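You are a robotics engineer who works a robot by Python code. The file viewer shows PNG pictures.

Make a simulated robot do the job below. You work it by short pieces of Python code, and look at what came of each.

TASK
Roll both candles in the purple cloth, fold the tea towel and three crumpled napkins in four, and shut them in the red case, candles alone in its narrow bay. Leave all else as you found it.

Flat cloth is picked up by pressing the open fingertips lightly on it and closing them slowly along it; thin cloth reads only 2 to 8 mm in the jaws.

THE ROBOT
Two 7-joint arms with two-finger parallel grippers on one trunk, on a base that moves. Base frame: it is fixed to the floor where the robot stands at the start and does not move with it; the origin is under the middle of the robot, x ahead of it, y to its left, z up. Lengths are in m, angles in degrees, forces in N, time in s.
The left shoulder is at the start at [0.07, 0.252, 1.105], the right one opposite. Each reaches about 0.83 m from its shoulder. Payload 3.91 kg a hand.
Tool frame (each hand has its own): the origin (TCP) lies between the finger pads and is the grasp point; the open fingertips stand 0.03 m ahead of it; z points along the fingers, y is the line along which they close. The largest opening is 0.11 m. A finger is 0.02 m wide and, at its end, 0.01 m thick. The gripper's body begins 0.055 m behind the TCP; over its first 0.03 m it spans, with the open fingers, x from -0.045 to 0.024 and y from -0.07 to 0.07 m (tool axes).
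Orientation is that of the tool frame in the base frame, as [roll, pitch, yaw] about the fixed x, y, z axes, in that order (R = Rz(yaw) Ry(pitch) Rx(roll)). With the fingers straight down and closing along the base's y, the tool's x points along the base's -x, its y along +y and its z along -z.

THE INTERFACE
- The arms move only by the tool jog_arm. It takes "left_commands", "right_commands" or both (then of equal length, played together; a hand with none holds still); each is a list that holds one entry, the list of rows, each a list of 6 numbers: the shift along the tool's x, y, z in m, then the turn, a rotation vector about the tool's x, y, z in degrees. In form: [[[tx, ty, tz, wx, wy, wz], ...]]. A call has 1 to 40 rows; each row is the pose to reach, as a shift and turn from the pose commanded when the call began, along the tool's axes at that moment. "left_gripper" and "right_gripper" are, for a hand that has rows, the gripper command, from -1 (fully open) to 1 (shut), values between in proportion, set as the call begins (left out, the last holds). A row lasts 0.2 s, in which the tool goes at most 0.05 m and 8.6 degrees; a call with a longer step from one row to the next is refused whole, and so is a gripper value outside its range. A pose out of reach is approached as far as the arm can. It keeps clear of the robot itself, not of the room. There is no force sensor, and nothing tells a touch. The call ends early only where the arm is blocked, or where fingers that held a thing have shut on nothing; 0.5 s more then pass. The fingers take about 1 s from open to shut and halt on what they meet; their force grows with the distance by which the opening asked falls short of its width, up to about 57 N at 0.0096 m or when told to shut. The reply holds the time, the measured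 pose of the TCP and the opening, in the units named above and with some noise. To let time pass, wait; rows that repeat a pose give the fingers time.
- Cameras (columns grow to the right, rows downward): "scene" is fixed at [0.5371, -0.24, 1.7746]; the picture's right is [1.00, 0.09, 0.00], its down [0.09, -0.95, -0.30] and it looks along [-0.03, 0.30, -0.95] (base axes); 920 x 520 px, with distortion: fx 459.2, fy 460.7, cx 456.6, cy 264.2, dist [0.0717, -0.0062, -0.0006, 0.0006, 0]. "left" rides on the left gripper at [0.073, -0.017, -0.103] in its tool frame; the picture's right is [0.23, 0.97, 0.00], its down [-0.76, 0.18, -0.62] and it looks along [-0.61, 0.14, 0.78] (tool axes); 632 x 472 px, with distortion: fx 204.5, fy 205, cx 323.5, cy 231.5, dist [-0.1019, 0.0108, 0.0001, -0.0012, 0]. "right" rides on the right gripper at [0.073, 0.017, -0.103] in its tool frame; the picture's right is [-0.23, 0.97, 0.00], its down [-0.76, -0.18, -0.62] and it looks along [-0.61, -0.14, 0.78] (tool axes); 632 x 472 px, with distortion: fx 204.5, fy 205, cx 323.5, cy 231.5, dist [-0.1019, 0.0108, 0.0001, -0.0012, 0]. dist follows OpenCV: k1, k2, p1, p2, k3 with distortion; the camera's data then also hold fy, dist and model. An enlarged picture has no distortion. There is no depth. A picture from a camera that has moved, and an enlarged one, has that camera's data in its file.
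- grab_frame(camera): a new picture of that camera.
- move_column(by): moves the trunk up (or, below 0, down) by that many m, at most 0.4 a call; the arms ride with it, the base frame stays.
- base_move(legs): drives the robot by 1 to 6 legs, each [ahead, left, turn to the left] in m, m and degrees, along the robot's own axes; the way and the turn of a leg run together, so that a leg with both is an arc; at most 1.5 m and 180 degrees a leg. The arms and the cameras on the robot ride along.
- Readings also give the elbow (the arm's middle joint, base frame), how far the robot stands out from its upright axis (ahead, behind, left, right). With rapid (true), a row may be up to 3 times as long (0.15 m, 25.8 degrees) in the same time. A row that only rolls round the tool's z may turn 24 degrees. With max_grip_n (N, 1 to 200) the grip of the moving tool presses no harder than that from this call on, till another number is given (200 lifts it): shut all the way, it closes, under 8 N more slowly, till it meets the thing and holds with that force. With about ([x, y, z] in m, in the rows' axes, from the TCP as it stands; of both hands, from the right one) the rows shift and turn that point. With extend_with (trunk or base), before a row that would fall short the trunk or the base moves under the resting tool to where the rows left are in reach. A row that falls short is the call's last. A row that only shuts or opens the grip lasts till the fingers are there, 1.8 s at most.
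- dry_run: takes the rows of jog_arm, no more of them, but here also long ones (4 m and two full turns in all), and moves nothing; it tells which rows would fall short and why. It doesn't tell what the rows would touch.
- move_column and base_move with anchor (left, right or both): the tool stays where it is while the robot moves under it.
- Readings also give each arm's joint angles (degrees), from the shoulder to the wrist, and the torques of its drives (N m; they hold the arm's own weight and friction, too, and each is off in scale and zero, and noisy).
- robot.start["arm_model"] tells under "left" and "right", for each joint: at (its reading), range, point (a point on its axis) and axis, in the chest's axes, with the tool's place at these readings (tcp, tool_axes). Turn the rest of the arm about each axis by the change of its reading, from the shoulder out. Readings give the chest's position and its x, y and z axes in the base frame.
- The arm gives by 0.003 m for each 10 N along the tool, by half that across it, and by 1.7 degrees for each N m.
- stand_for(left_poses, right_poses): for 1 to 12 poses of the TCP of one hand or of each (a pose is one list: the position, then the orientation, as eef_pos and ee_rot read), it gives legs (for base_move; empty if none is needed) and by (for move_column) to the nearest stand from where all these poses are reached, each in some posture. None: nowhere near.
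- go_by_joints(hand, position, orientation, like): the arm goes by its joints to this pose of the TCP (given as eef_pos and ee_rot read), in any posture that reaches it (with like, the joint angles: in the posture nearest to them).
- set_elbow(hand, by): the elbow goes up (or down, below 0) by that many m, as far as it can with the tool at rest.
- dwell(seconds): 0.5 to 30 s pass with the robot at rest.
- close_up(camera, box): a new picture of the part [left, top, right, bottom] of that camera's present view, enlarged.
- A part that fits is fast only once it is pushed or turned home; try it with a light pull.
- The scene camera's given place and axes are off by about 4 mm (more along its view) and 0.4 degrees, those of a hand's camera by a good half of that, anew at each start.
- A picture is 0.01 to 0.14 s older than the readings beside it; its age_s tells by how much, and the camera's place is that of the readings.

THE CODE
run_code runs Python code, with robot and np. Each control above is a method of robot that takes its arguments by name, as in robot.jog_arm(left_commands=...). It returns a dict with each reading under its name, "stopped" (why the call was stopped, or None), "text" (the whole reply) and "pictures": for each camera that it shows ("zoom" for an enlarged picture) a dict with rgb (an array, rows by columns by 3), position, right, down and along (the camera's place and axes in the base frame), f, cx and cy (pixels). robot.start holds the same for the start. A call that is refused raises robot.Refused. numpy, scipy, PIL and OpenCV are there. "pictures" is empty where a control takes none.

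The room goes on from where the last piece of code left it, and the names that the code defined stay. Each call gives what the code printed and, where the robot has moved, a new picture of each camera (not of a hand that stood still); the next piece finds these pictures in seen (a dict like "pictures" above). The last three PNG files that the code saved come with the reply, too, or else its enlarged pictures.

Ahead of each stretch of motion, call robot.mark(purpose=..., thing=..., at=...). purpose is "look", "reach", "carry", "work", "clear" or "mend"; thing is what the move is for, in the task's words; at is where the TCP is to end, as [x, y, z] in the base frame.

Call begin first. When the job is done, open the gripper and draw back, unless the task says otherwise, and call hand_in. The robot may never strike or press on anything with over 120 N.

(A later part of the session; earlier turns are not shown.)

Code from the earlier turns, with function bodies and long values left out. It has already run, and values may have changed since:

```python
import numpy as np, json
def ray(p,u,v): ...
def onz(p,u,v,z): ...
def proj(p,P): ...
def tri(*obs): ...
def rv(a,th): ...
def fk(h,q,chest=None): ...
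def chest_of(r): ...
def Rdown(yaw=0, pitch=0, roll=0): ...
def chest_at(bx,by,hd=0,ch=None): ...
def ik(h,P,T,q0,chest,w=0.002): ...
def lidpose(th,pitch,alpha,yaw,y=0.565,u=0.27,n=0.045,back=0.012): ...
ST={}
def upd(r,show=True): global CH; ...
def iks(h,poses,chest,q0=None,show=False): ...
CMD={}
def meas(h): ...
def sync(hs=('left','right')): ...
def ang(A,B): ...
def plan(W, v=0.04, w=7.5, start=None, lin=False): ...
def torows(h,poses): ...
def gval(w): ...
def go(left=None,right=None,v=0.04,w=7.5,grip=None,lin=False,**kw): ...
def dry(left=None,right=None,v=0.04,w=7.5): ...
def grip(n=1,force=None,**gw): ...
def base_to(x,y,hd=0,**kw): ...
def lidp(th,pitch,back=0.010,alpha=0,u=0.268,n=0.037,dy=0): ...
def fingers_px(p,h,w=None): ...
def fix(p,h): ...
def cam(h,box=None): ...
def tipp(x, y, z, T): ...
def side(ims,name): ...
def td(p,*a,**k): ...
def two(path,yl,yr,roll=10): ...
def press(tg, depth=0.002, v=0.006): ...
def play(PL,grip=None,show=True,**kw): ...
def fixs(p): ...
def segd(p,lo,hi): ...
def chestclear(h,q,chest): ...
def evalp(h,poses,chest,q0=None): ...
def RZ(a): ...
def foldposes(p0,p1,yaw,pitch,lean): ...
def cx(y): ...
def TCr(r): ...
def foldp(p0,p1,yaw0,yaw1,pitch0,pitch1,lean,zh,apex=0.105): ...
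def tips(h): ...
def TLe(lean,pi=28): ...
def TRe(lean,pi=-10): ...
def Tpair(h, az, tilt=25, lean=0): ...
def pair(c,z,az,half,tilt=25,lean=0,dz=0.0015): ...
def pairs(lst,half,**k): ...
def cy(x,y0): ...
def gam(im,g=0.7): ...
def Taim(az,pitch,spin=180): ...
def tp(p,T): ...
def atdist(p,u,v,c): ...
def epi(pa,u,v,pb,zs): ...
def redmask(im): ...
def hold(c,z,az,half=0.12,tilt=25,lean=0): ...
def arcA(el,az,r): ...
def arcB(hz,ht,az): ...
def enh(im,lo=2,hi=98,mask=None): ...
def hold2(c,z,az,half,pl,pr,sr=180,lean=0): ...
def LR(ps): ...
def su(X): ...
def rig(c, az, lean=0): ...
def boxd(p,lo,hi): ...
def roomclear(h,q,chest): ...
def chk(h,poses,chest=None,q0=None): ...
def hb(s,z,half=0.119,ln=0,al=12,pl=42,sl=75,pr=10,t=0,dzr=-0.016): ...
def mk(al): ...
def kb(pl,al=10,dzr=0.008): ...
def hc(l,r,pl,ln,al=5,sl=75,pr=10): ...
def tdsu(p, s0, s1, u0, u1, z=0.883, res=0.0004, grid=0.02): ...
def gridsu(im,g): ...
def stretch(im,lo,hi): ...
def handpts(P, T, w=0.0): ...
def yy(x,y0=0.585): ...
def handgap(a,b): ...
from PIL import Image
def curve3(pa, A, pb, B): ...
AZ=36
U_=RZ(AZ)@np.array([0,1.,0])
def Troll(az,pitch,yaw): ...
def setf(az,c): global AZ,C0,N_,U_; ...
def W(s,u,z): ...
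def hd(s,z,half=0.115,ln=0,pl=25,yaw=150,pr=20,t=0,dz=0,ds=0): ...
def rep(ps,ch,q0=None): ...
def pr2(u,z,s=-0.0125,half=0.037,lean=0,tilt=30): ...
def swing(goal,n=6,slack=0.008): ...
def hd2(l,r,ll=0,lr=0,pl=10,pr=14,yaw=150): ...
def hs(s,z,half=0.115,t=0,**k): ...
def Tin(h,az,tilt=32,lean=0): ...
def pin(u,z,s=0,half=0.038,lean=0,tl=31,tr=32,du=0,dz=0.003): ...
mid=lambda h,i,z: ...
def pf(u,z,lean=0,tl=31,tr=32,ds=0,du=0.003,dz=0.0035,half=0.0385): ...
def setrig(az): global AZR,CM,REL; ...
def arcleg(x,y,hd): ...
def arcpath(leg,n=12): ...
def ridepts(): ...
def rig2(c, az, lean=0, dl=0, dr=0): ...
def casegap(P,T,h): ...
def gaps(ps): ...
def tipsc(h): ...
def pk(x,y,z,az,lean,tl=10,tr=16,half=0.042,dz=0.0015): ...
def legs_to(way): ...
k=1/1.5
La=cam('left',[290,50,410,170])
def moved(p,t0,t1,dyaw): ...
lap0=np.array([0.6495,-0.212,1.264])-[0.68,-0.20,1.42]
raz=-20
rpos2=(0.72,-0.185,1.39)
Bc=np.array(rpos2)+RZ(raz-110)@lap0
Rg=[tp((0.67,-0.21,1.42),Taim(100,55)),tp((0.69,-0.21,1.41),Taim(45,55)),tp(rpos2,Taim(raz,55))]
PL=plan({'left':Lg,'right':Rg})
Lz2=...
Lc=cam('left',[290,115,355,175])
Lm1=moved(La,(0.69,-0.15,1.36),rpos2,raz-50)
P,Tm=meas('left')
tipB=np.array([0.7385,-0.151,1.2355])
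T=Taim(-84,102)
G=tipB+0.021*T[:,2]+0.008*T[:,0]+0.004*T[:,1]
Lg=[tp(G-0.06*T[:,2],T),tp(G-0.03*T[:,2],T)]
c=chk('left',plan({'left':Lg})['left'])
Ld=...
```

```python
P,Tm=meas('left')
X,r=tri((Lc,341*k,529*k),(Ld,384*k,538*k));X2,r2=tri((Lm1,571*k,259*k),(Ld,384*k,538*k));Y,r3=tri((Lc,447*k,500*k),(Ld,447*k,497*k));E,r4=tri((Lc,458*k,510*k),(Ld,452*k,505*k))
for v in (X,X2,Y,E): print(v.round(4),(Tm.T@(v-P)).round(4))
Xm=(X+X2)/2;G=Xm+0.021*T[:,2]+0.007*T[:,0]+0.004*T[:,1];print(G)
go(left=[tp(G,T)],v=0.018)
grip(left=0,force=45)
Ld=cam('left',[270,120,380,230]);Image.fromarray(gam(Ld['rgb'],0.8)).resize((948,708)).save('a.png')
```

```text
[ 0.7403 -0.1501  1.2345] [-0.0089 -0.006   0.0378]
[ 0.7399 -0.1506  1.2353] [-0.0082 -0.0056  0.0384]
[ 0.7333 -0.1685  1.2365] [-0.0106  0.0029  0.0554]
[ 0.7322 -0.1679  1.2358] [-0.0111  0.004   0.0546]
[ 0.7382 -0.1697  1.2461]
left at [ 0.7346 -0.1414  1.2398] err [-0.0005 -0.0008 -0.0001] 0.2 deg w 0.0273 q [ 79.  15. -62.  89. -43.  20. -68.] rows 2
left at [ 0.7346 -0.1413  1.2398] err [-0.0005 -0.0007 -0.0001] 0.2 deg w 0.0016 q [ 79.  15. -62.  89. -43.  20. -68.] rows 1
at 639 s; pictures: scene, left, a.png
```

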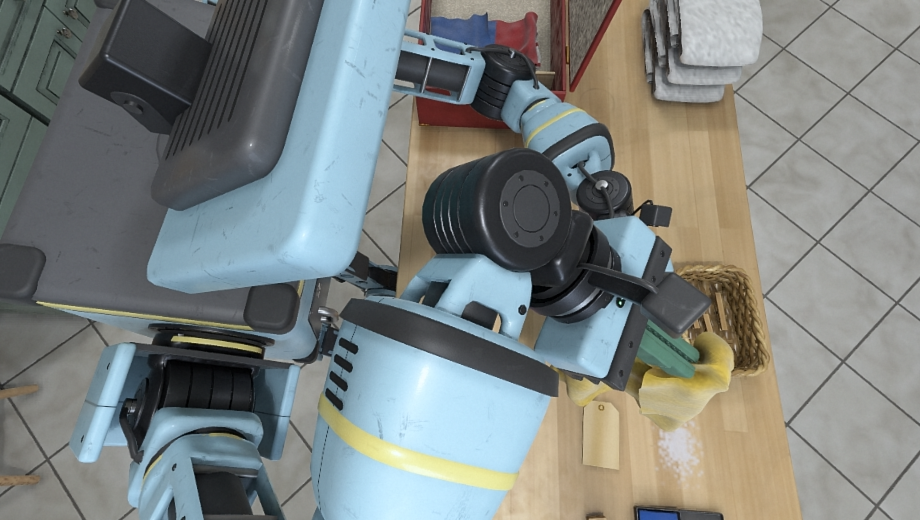

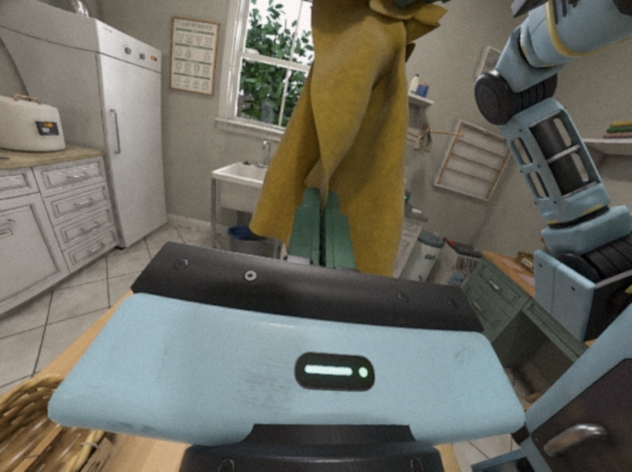

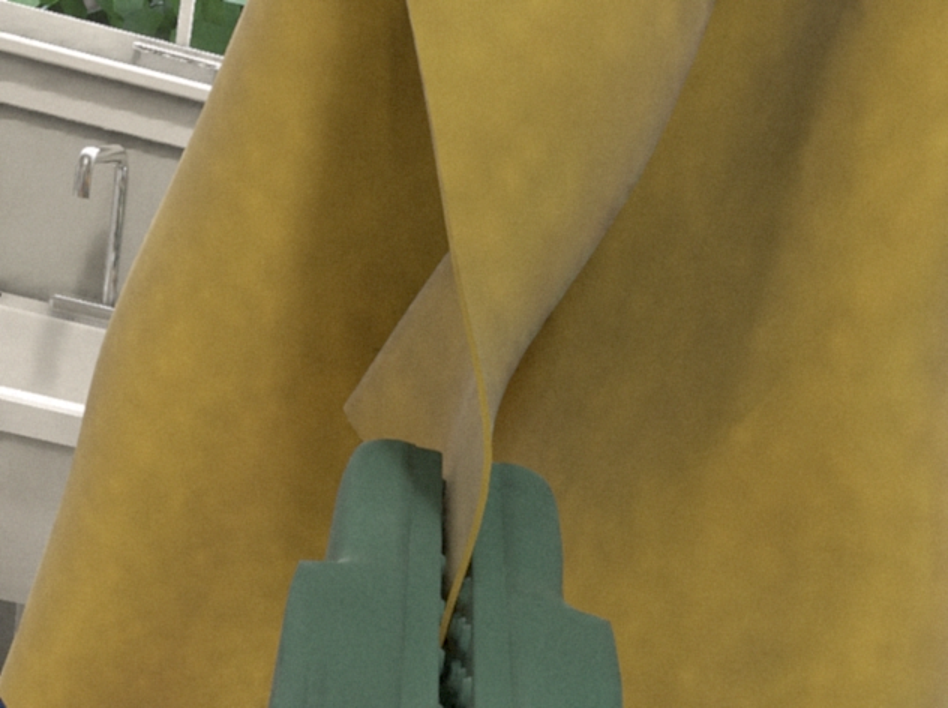

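```python
Lg=[tp((0.715,-0.11,1.28),Taim(-82,72)),tp((0.675,-0.02,1.32),Taim(-74,25))]
Rg=[tp((0.715,-0.20,1.34),Taim(5,52)),tp((0.70,-0.155,1.25),Taim(40,45))]
PL=plan({'left':Lg,'right':Rg},w=7)
print([round(float(np.linalg.norm(a[0]+0.03*a[1][:,2]-b[0]-0.03*b[1][:,2])),3) for a,b in zip(PL['left'],PL['right'])],min(handgap(a,b) for a,b in zip(PL['left'],PL['right'])),chk('left',PL['left']))
if dry(left=Lg,right=Rg):
    robot.mark(purpose='work',thing='hang the yellow napkin from one corner',at=list(Lg[-1][0]))
    go(left=Lg,right=Rg,w=7)
    grip(right=0.03)
    Rb=[tp((0.68,-0.185,1.275),Taim(48,48)),tp((0.69,-0.23,1.22),Taim(75,65)),tp((0.70,-0.21,1.13),Taim(97,80))]
    if dry(right=Rb):
        robot.mark(purpose='reach',thing='second corner of the yellow napkin',at=[0.67,-0.08,1.09])
        go(right=Rb,w=8)
    upd(robot.dwell(seconds=2),False)
    Sz=cam('scene',[490,180,700,370]);Image.fromarray(Sz['rgb']).save('sz.png')
    Rz_=cam('right',[200,0,440,240]);Image.fromarray(Rz_['rgb']).resize((948,708)).save('a.png')
```

```text
[0.132, 0.121, 0.113, 0.109, 0.108, 0.11, 0.114, 0.12, 0.128, 0.137, 0.148, 0.154] 0.1 ({'lid': 0.056}, array([ 151.,   19., -107.,   85.,  -40.,   71.,  -14.]), array([0.48, 0.32, 1.47]))
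dry 11 rows: every row is in reach
left at [ 0.6715 -0.0101  1.3442] err [-0.     -0.0023 -0.003 ] 0.5 deg w 0.0016 q [ 153.   18. -111.   85.  -37.   70.  -15.] rows 12
right at [ 0.6831 -0.1658  1.2744] err [-0.0006  0.0028  0.0032] 1.4 deg w 0.0022 q [132.  56. -92. 121. -85.  59.  30.] rows 12
right at [ 0.6843 -0.1694  1.2707] err [ 0.0006 -0.0008 -0.0005] 0.1 deg w 0.03 q [133.  56. -92. 121. -86.  60.  31.] rows 1
dry 10 rows: every row is in reach
right at [ 0.7035 -0.2403  1.1348] err [-0.0001 -0.001  -0.0004] 0.4 deg w 0.03 q [ 88.  60. -80.  87. -16.  70. -90.] rows 10
at 649 s; pictures: scene, right, left, sz.png, a.png
```

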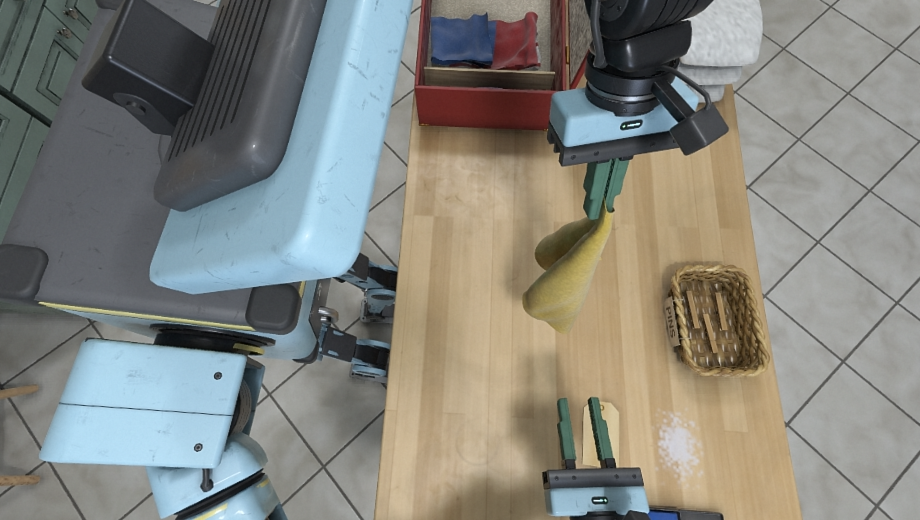

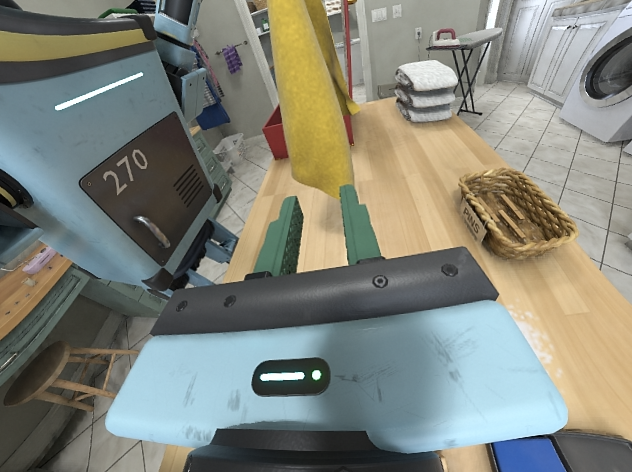

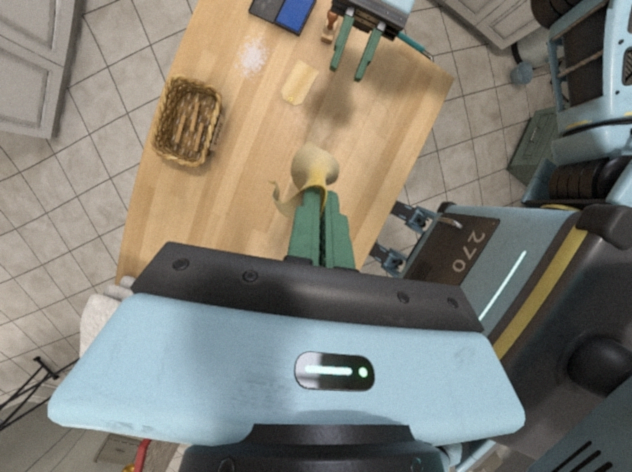

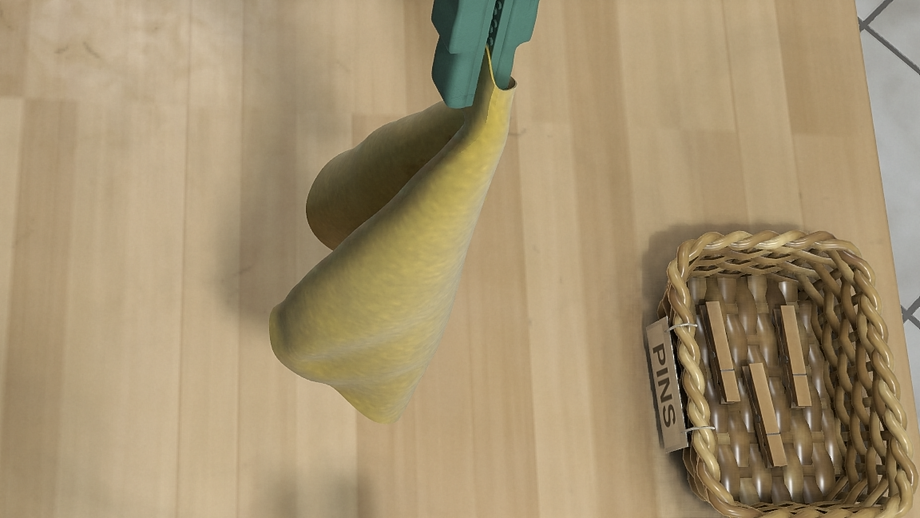

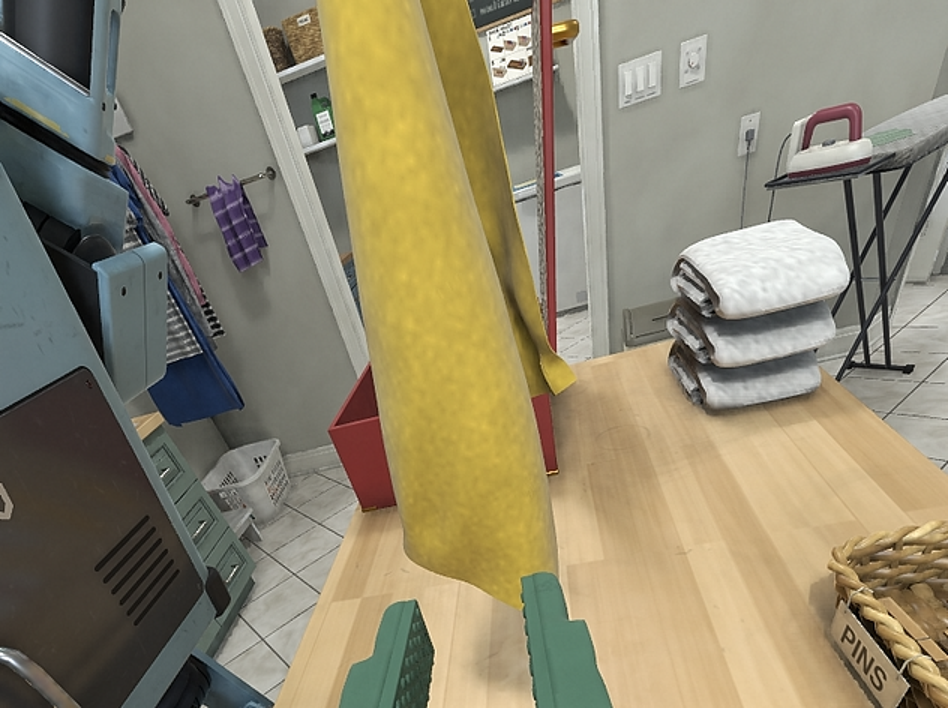

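```python
print(ST['left_width'])
Ra=cam('right',[325,70,385,135]);La=cam('left',[255,135,345,225])
side([gam(Ra['rgb'],0.9),gam(La['rgb'],0.8)],'a.png')
L=cam('left');R=cam('right')
print(tri((R,360,110),(L,272,182)))
```

```text
0.0016
(array([ 0.7368, -0.0024,  1.1205]), [0.001, 0.001])
at 649 s; pictures: a.png
```

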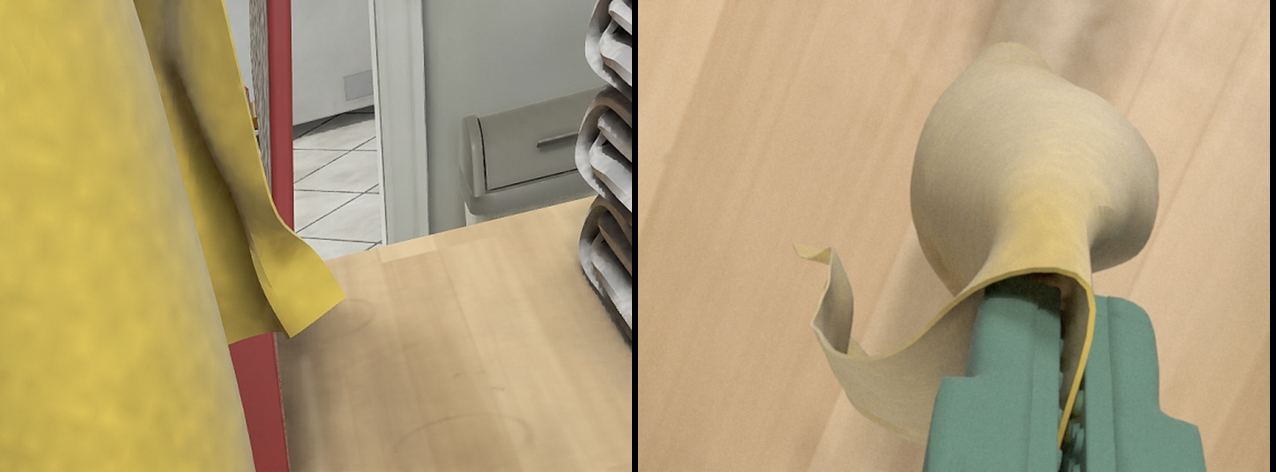

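```python
print(tri((Ra,346,296),(La,155,245)))
print('upper');E1=curve3(Ra,[(322,263),(295,232),(272,195),(250,110),(225,20)],La,[(155,245),(175,248),(193,250),(190,280),(175,322),(195,352),(230,358),(275,340),(335,290)])
print('lower');E2=curve3(Ra,[(318,316),(290,337),(270,333),(232,343)],La,[(155,245),(165,256),(195,265),(212,300),(212,352),(195,365),(215,395),(250,425),(285,440)])
```

```text
(array([ 0.7408, -0.0015,  1.1211]), [0.0015, 0.0015])
upper
(322, 263) [177. 248.] [ 0.7347 -0.0043  1.1293] [0.0, 0.0]
(295, 232) [192. 250.] [ 0.7296 -0.0065  1.1369] [0.0, 0.0]
(272, 195) [183. 299.] [0.7253 0.0079 1.1409] [0.0, 0.0]
(250, 110) [177. 324.] [0.7225 0.0138 1.1558] [0.0, 0.0]
(225, 20) [180. 330.] [0.7196 0.0124 1.172 ] [0.0, 0.0]
lower
(318, 316) [182. 261.] [ 0.7329 -0.0006  1.1177] [0.0001, 0.0001]
(290, 337) [201. 277.] [0.726  0.0015 1.1139] [0.0, 0.0]
(270, 333) [208. 293.] [0.7215 0.005  1.1145] [0.0001, 0.0001]
(232, 343) [206. 381.] [0.7105 0.0338 1.1044] [0.0, 0.0]
at 649 s; pictures: none, as the robot has not moved
```

```python
lt=np.array([0.635,-0.015,1.32]);Bc=lt+RZ(-55)@(np.array([0.7408,-0.0015,1.1211])-[0.675,-0.02,1.32]);print(Bc)
T=Taim(97,87)
Lg=[tp(lt,Taim(-129,25))];Rg=[tp(Bc-0.07*T[:,2],T)]
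PL=plan({'left':Lg,'right':Rg});print(chk('left',PL['left']),chk('right',PL['right']))
if dry(left=Lg,right=Rg):
    go(left=Lg,right=Rg,w=6)
    upd(robot.dwell(seconds=2),False)
    Sz=cam('scene',[530,240,640,340]);Image.fromarray(Sz['rgb']).save('sz.png')
    Rz_=cam('right',[250,90,390,230]);Image.fromarray(Rz_['rgb']).resize((948,708)).save('a.png')
```

```text
[ 0.6879 -0.0583  1.1211]
({}, array([140.,  15., -96.,  73., -34.,  94., -65.]), array([0.52, 0.3 , 1.43])) ({}, array([ 84.,  53., -79.,  92., -13.,  59., -93.]), array([ 0.46, -0.51,  1.17]))
dry 8 rows: every row is in reach
left at [ 0.6431 -0.0055  1.3467] err [ 0.0001 -0.0004 -0.0005] 0.2 deg w 0.0016 q [140.  15. -95.  73. -34.  94. -65.] rows 10
right at [ 0.7005 -0.1579  1.1258] err [ 0.0004 -0.0005 -0.0005] 0.2 deg w 0.03 q [ 84.  53. -80.  92. -12.  59. -94.] rows 10
at 654 s; pictures: scene, right, left, sz.png, a.png
```

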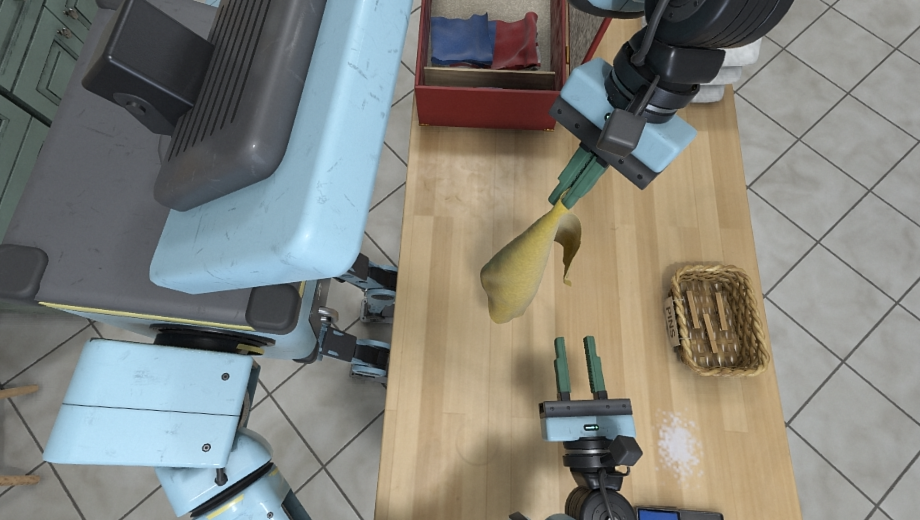

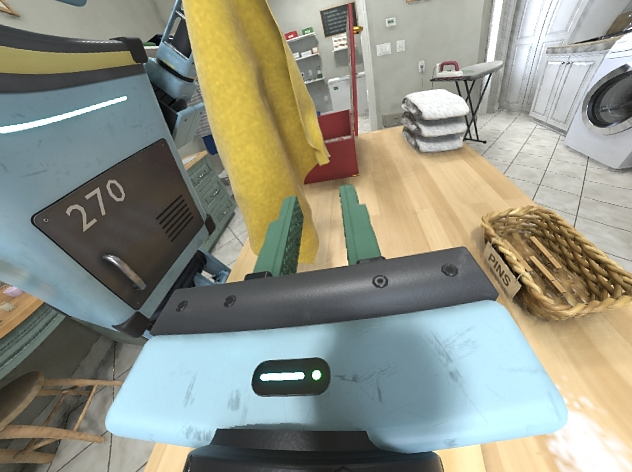

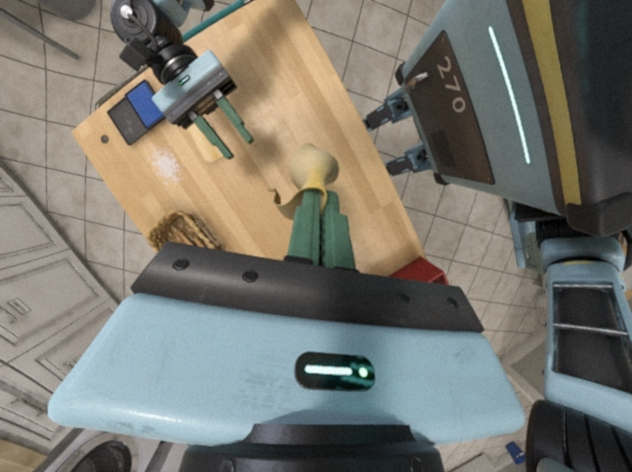

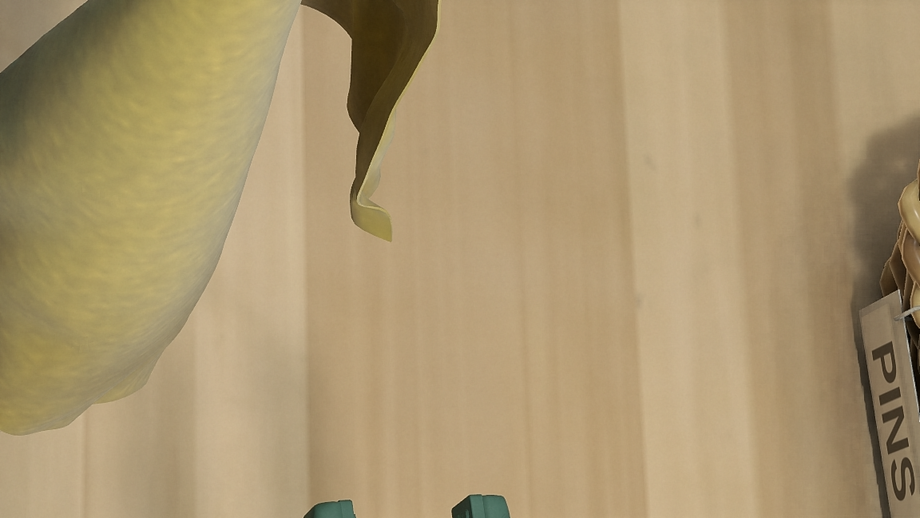

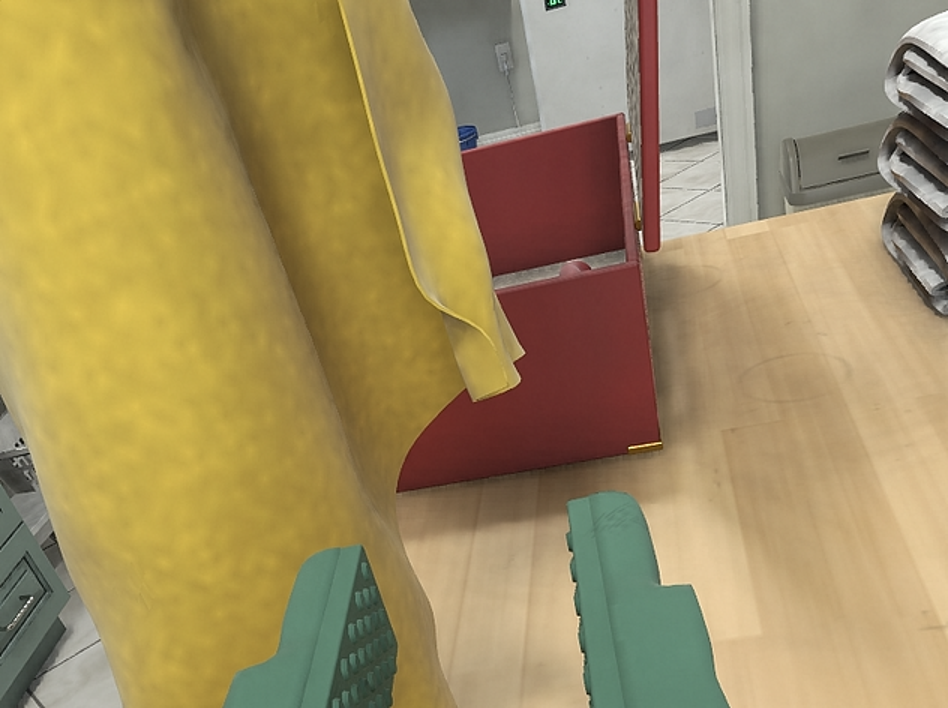

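```python
X,r=tri((Rz_,508*k,383*k),(Sz,391,241));print(X,r)
print(tri((Rz_,473*k,401*k),(Sz,352,215)))
T=Taim(93,88);G=X+0.022*T[:,2]+[-0.004,0,0.003];print(G)
go(right=[tp(G-0.034*T[:,2],T)],v=0.025)
Sz=cam('scene',[530,240,640,340]);Image.fromarray(Sz['rgb']).save('sz.png')
Rz_=cam('right',[250,120,390,260]);Image.fromarray(Rz_['rgb']).resize((948,708)).save('a.png')
```

```text
[ 0.6911 -0.0528  1.1216] [0.0028, 0.0028]
(array([ 0.681 , -0.0444,  1.1155]), [0.0025, 0.0025])
[ 0.6859 -0.0308  1.1239]
right at [ 0.6887 -0.0955  1.126 ] err [-0.0006 -0.0008 -0.0001] 0.4 deg w 0.03 q [ 83.  50. -81. 100. -12.  44. -94.] rows 4
at 655 s; pictures: scene, right, sz.png, a.png
```

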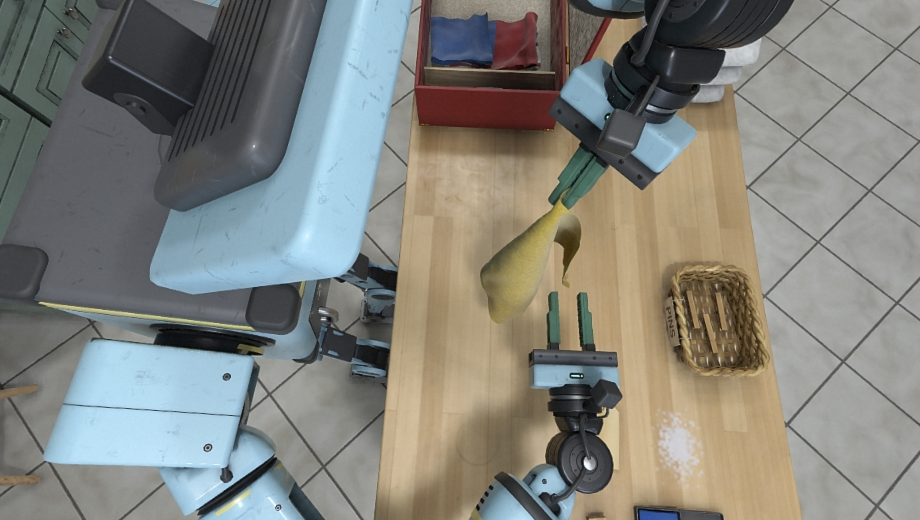

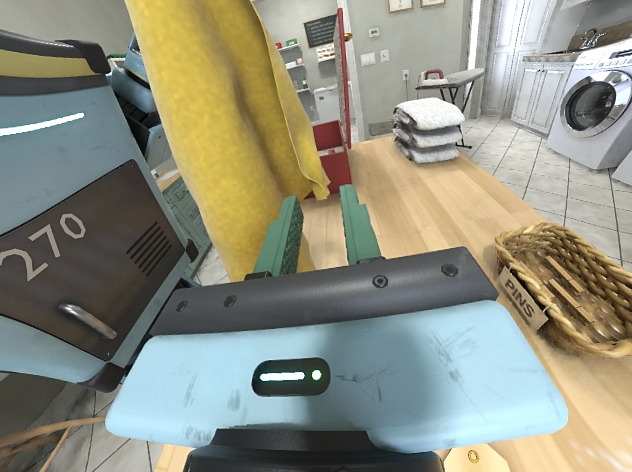

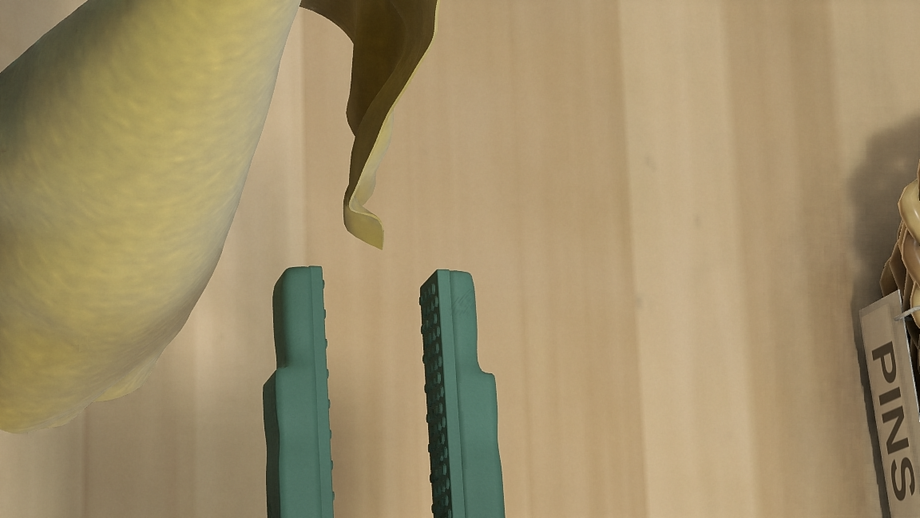

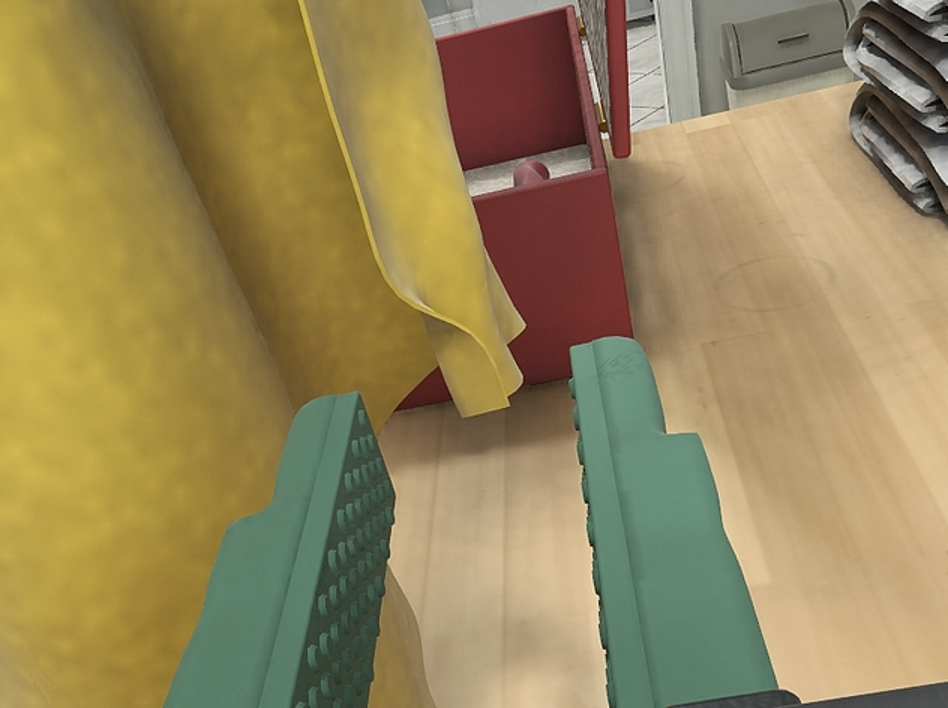

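```python
X,res=tri((Rz_,509*k,406*k),(Sz,383,250));P,Tm=meas('right');print(X,res,(Tm.T@(X-P)).round(4))
G=X+0.021*T[:,2];G[2]=X[2]+0.003;G[0]=0.685;print(G)
go(right=[tp(G,T)],v=0.018)
grip(right=0,force=45)
Sz=cam('scene',[530,240,640,340]);Image.fromarray(Sz['rgb']).save('sz.png')
print(np.linalg.norm(tips('left')-tips('right')))
```

```text
[ 0.6886 -0.0554  1.1204] [0.0023, 0.0023] [-0.0044  0.0022  0.0402]
[ 0.685  -0.0345  1.1234]
right at [ 0.6867 -0.065   1.1247] err [ 0.0001 -0.0006  0.0002] 0.4 deg w 0.03 q [ 83.  46. -81. 101. -14.  40. -92.] rows 2
right at [ 0.6866 -0.0648  1.1245] err [ 0.     -0.0004  0.    ] 0.4 deg w 0.0016 q [ 83.  46. -81. 101. -14.  40. -92.] rows 1
0.20304516880801066
at 657 s; pictures: scene, right, sz.png
```

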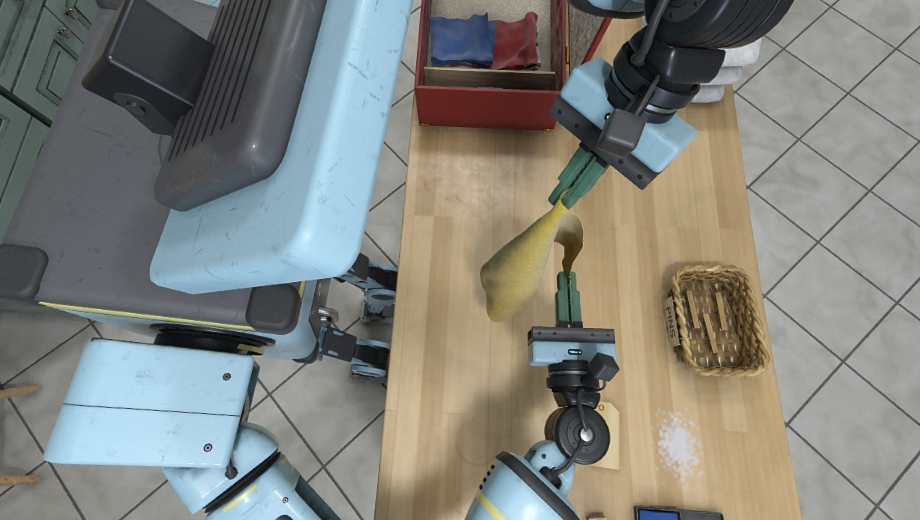

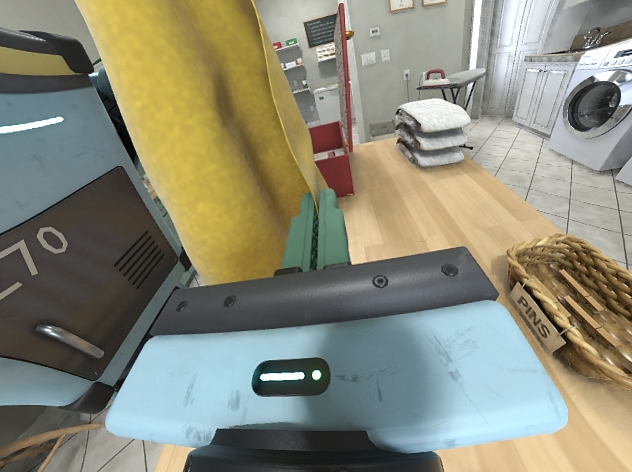

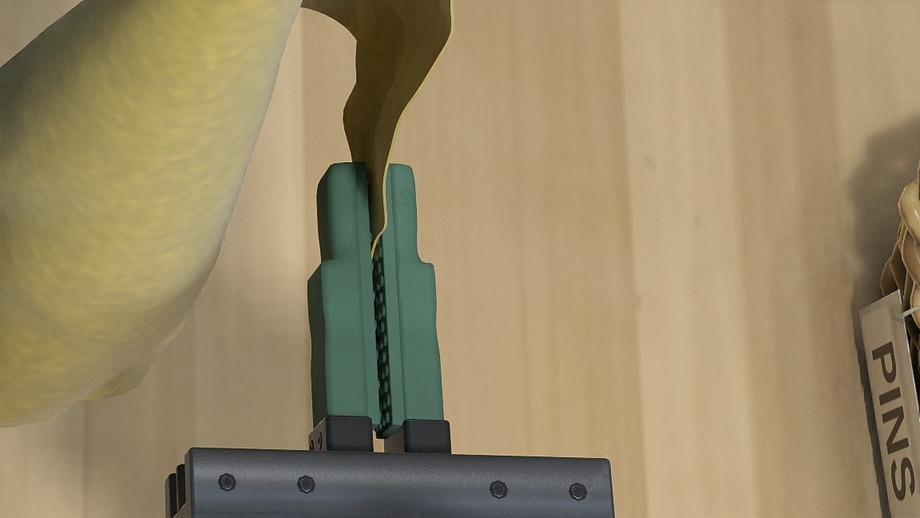

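```python
setf(37,(0.675,-0.06))
def hy(l,r,ll=0,lr=0,pl=5,pr=14):
    return tp(W(*l),rv(U_,np.radians(ll))@Taim(AZ-90,pl)),tp(W(*r),rv(U_,np.radians(lr))@Taim(AZ+90,pr))
def hys(s,z,half,**kw): return hy((s,half,z),(s,-half,z),**kw)
ps=swing(hys(0.055,1.19,0.109),slack=0.008)
PL=plan(LR(ps));print(chk('left',PL['left']),chk('right',PL['right']))
if dry(**LR(ps)):
    robot.mark(purpose='work',thing='spread the yellow napkin',at=list(ps[-1][0][0]))
    go(**LR(ps),w=6)
    upd(robot.dwell(seconds=1.5),False)
    Sz=cam('scene',[490,180,730,410]);Image.fromarray(Sz['rgb']).save('sz.png')
    Rz_=cam('right',[200,0,440,240]);Lz=cam('left',[200,0,440,240]);side([gam(Lz['rgb'],0.8),Rz_['rgb']],'a.png')
```

```text
({}, array([ 154.,   19., -124.,  101.,  -45.,   69.,    8.]), array([0.48, 0.33, 1.47])) ({}, array([ 127.,   15., -106.,   55.,  -52.,   96.,  -88.]), array([ 0.56, -0.32,  1.36]))
dry 12 rows: every row is in reach
left at [0.652  0.0618 1.2197] err [ 0.0002 -0.0004 -0.0002] 0.2 deg w 0.0016 q [ 150.   22. -118.  101.  -50.   72.   12.] rows 14
right at [ 0.7891 -0.121   1.2192] err [ 0.0002 -0.0013  0.0001] 0.1 deg w 0.0016 q [ 127.   15. -105.   54.  -52.   96.  -88.] rows 14
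at 663 s; pictures: scene, right, left, sz.png, a.png
```

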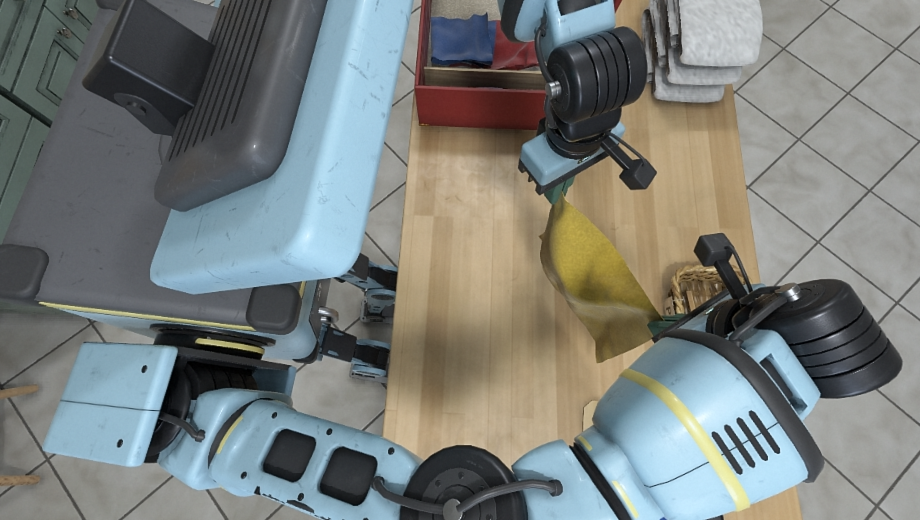

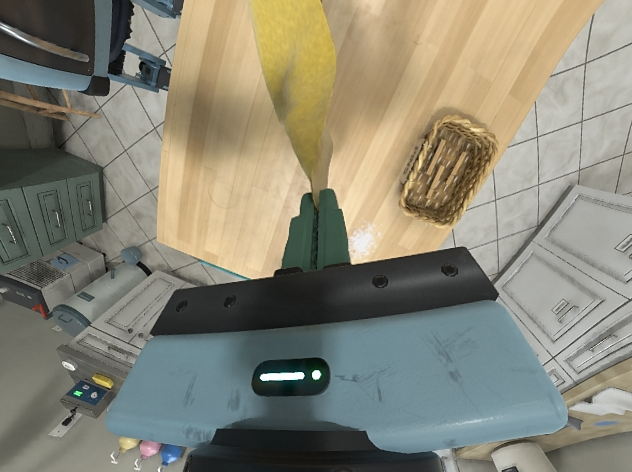

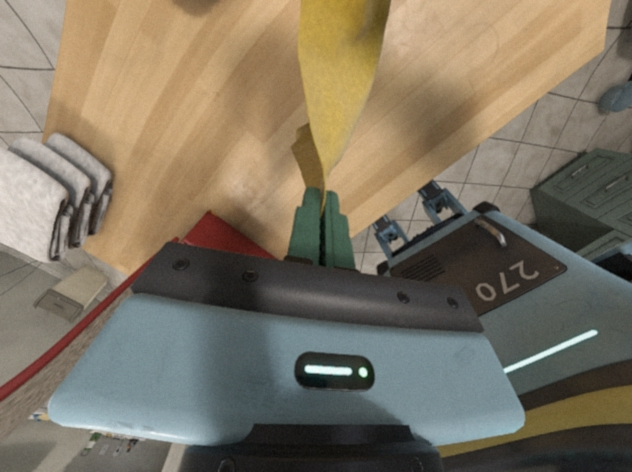

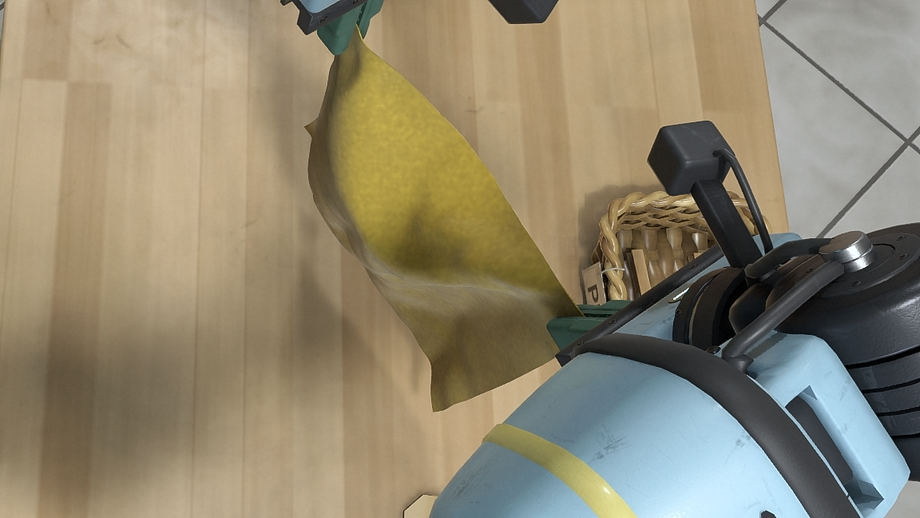

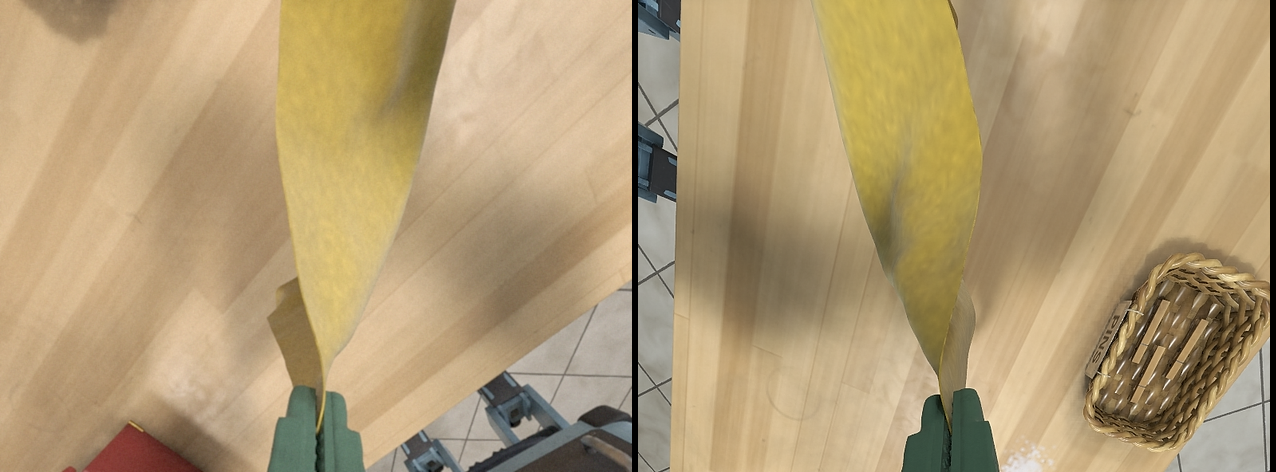

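```python
go(**LR([hys(0.055,1.17,0.115,pl=8,pr=18)]),v=0.01)
upd(robot.dwell(seconds=0.8),False)
print((meas('left')[0]-CMD['left'][0])@U_,(meas('right')[0]-CMD['right'][0])@U_)
Sz=cam('scene',[490,180,730,410]);Image.fromarray(Sz['rgb']).save('sz.png')
Rz_=cam('right',[200,0,440,240]);Lz=cam('left',[200,0,440,240]);side([gam(Lz['rgb'],0.8),Rz_['rgb']],'a.png')
```

```text
left at [0.6465 0.0681 1.1995] err [-0.0007 -0.0002 -0.0002] 0.1 deg w 0.0016 q [ 150.   25. -119.  107.  -53.   67.   14.] rows 3
right at [ 0.7936 -0.1264  1.1983] err [-0.0001 -0.0003 -0.0002] 0.2 deg w 0.0016 q [ 124.   16. -104.   54.  -51.   95.  -90.] rows 3
0.00016138096345921275 -0.00013414978172469446
at 665 s; pictures: scene, right, left, sz.png, a.png
```

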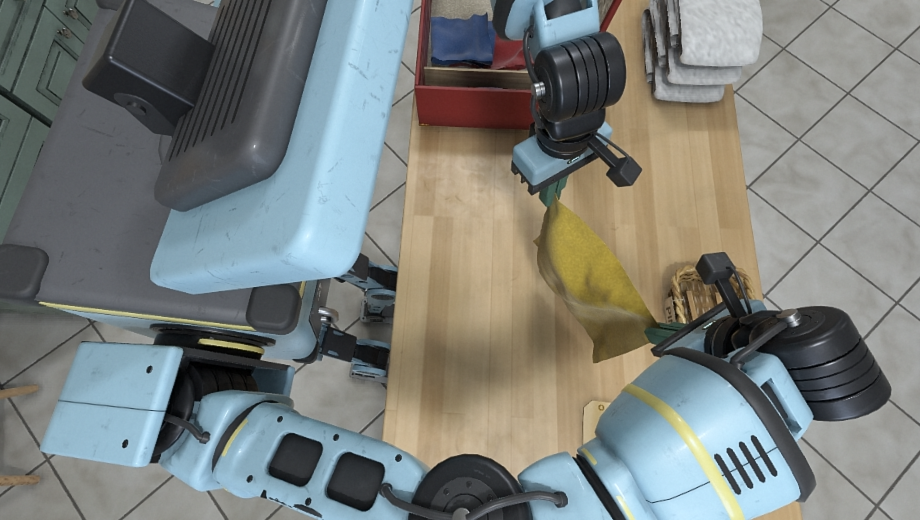

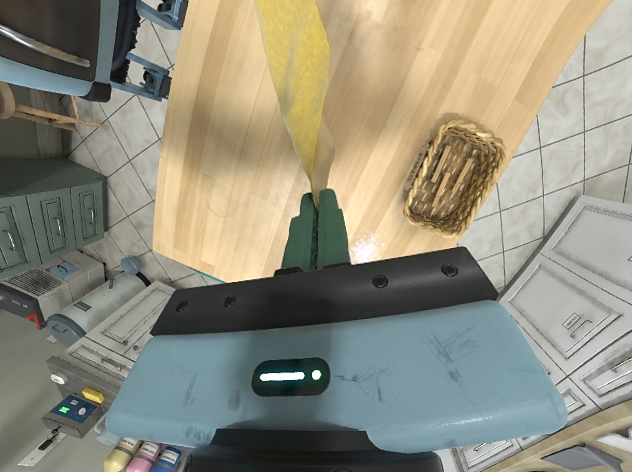

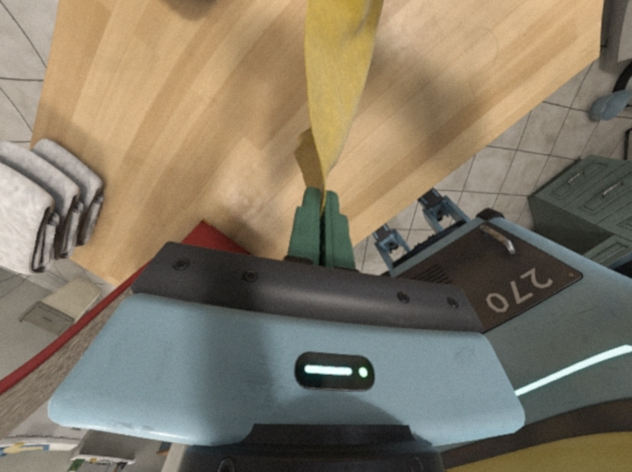

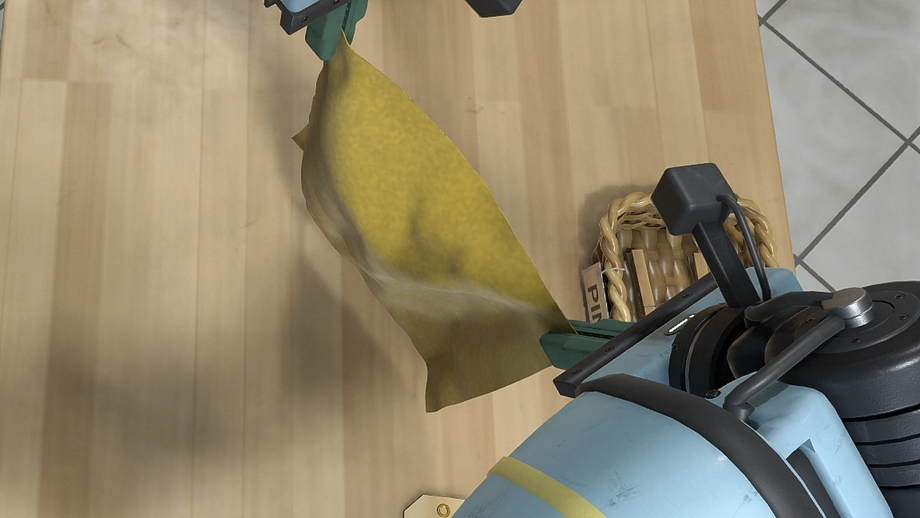

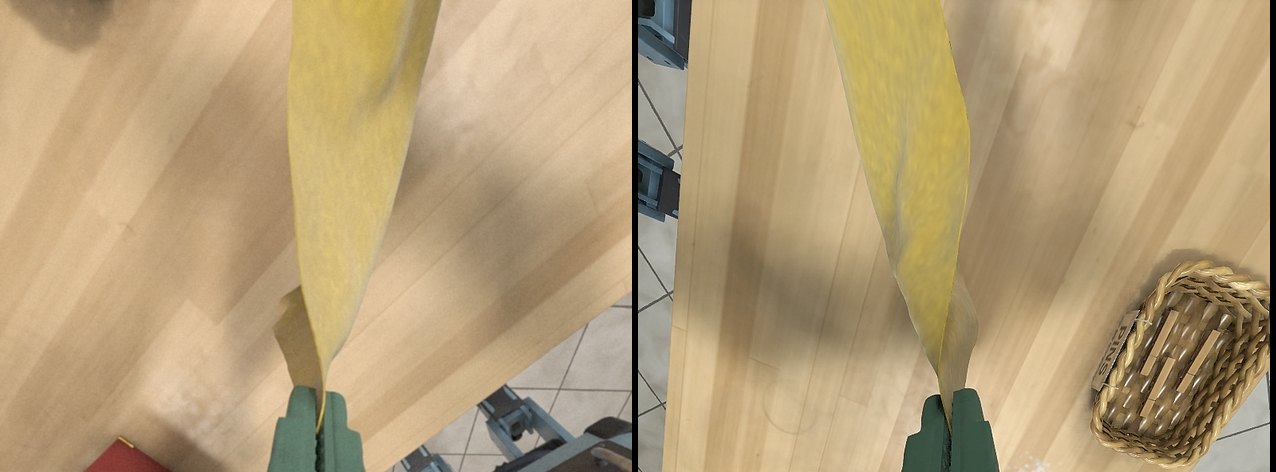

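```python
for nm,obs in [('D',((Sz,291,139),(Lz,274,329))),('D2',((Sz,291,139),(Lz,281,298)))]:
    X,r=tri(*obs);print(nm,su(X),r)
for z in (0.91,0.925,0.94): print(z,su(onz(Sz,426,413,z)),su(onz(Sz,291,139,z)),su(onz(Sz,428,368,z)),su(onz(Sz,380,305,z)))
print('top mid',su(tri((Sz,470,165),(Rz_,332,130))[0]))
Rb=cam('right',[295,120,355,205]);Lb=cam('left',[275,110,345,200]);side([gam(Lb['rgb'],0.8),Rb['rgb']],'a.png')
```

```text
D [0.0953 0.1411 0.8628] [0.0003, 0.0003]
D2 [0.0834 0.114  0.9152] [0.0169, 0.0169]
0.91 [ 0.037  -0.1227  0.91  ] [0.079 0.131 0.91 ] [ 0.0604 -0.0943  0.91  ] [ 0.0579 -0.0308  0.91  ]
0.925 [ 0.0326 -0.1217  0.925 ] [0.0738 0.1277 0.925 ] [ 0.0555 -0.0937  0.925 ] [ 0.0531 -0.0313  0.925 ]
0.94 [ 0.0281 -0.1206  0.94  ] [0.0687 0.1243 0.94  ] [ 0.0507 -0.0932  0.94  ] [ 0.0483 -0.0318  0.94  ]
top mid [0.0872 0.0015 1.1327]
at 665 s; pictures: a.png
```

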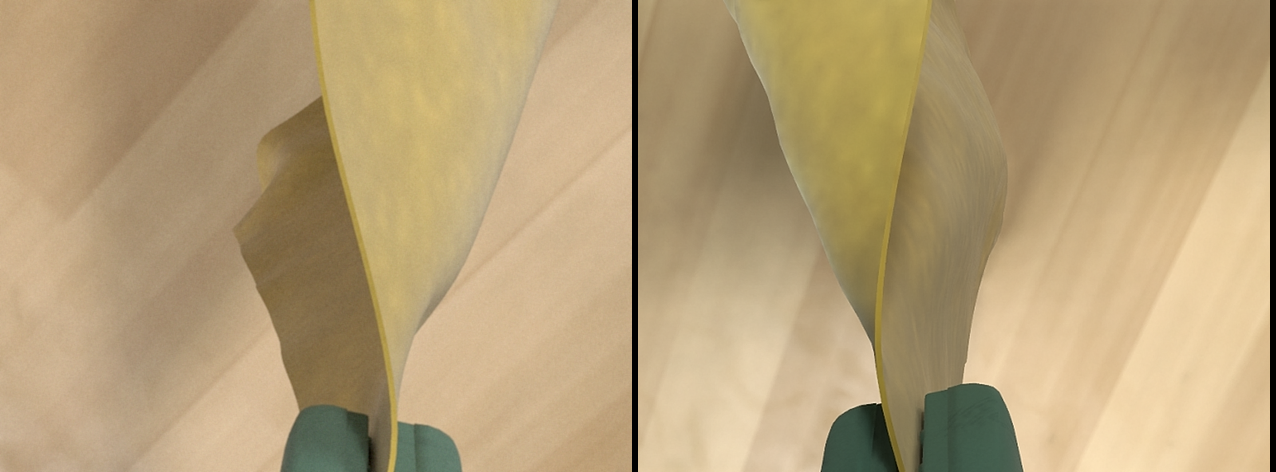

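```python
Lf=cam('left');Rf=cam('right');Sz=cam('scene',[520,185,680,375]);Image.fromarray(Sz['rgb']).save('sz.png')
side([gam(Lf['rgb'][:260,240:420],0.8).repeat(3,0).repeat(3,1),Rf['rgb'][:260,220:400].repeat(3,0).repeat(3,1)],'a.png')
```

```text
at 665 s; pictures: sz.png, a.png
```

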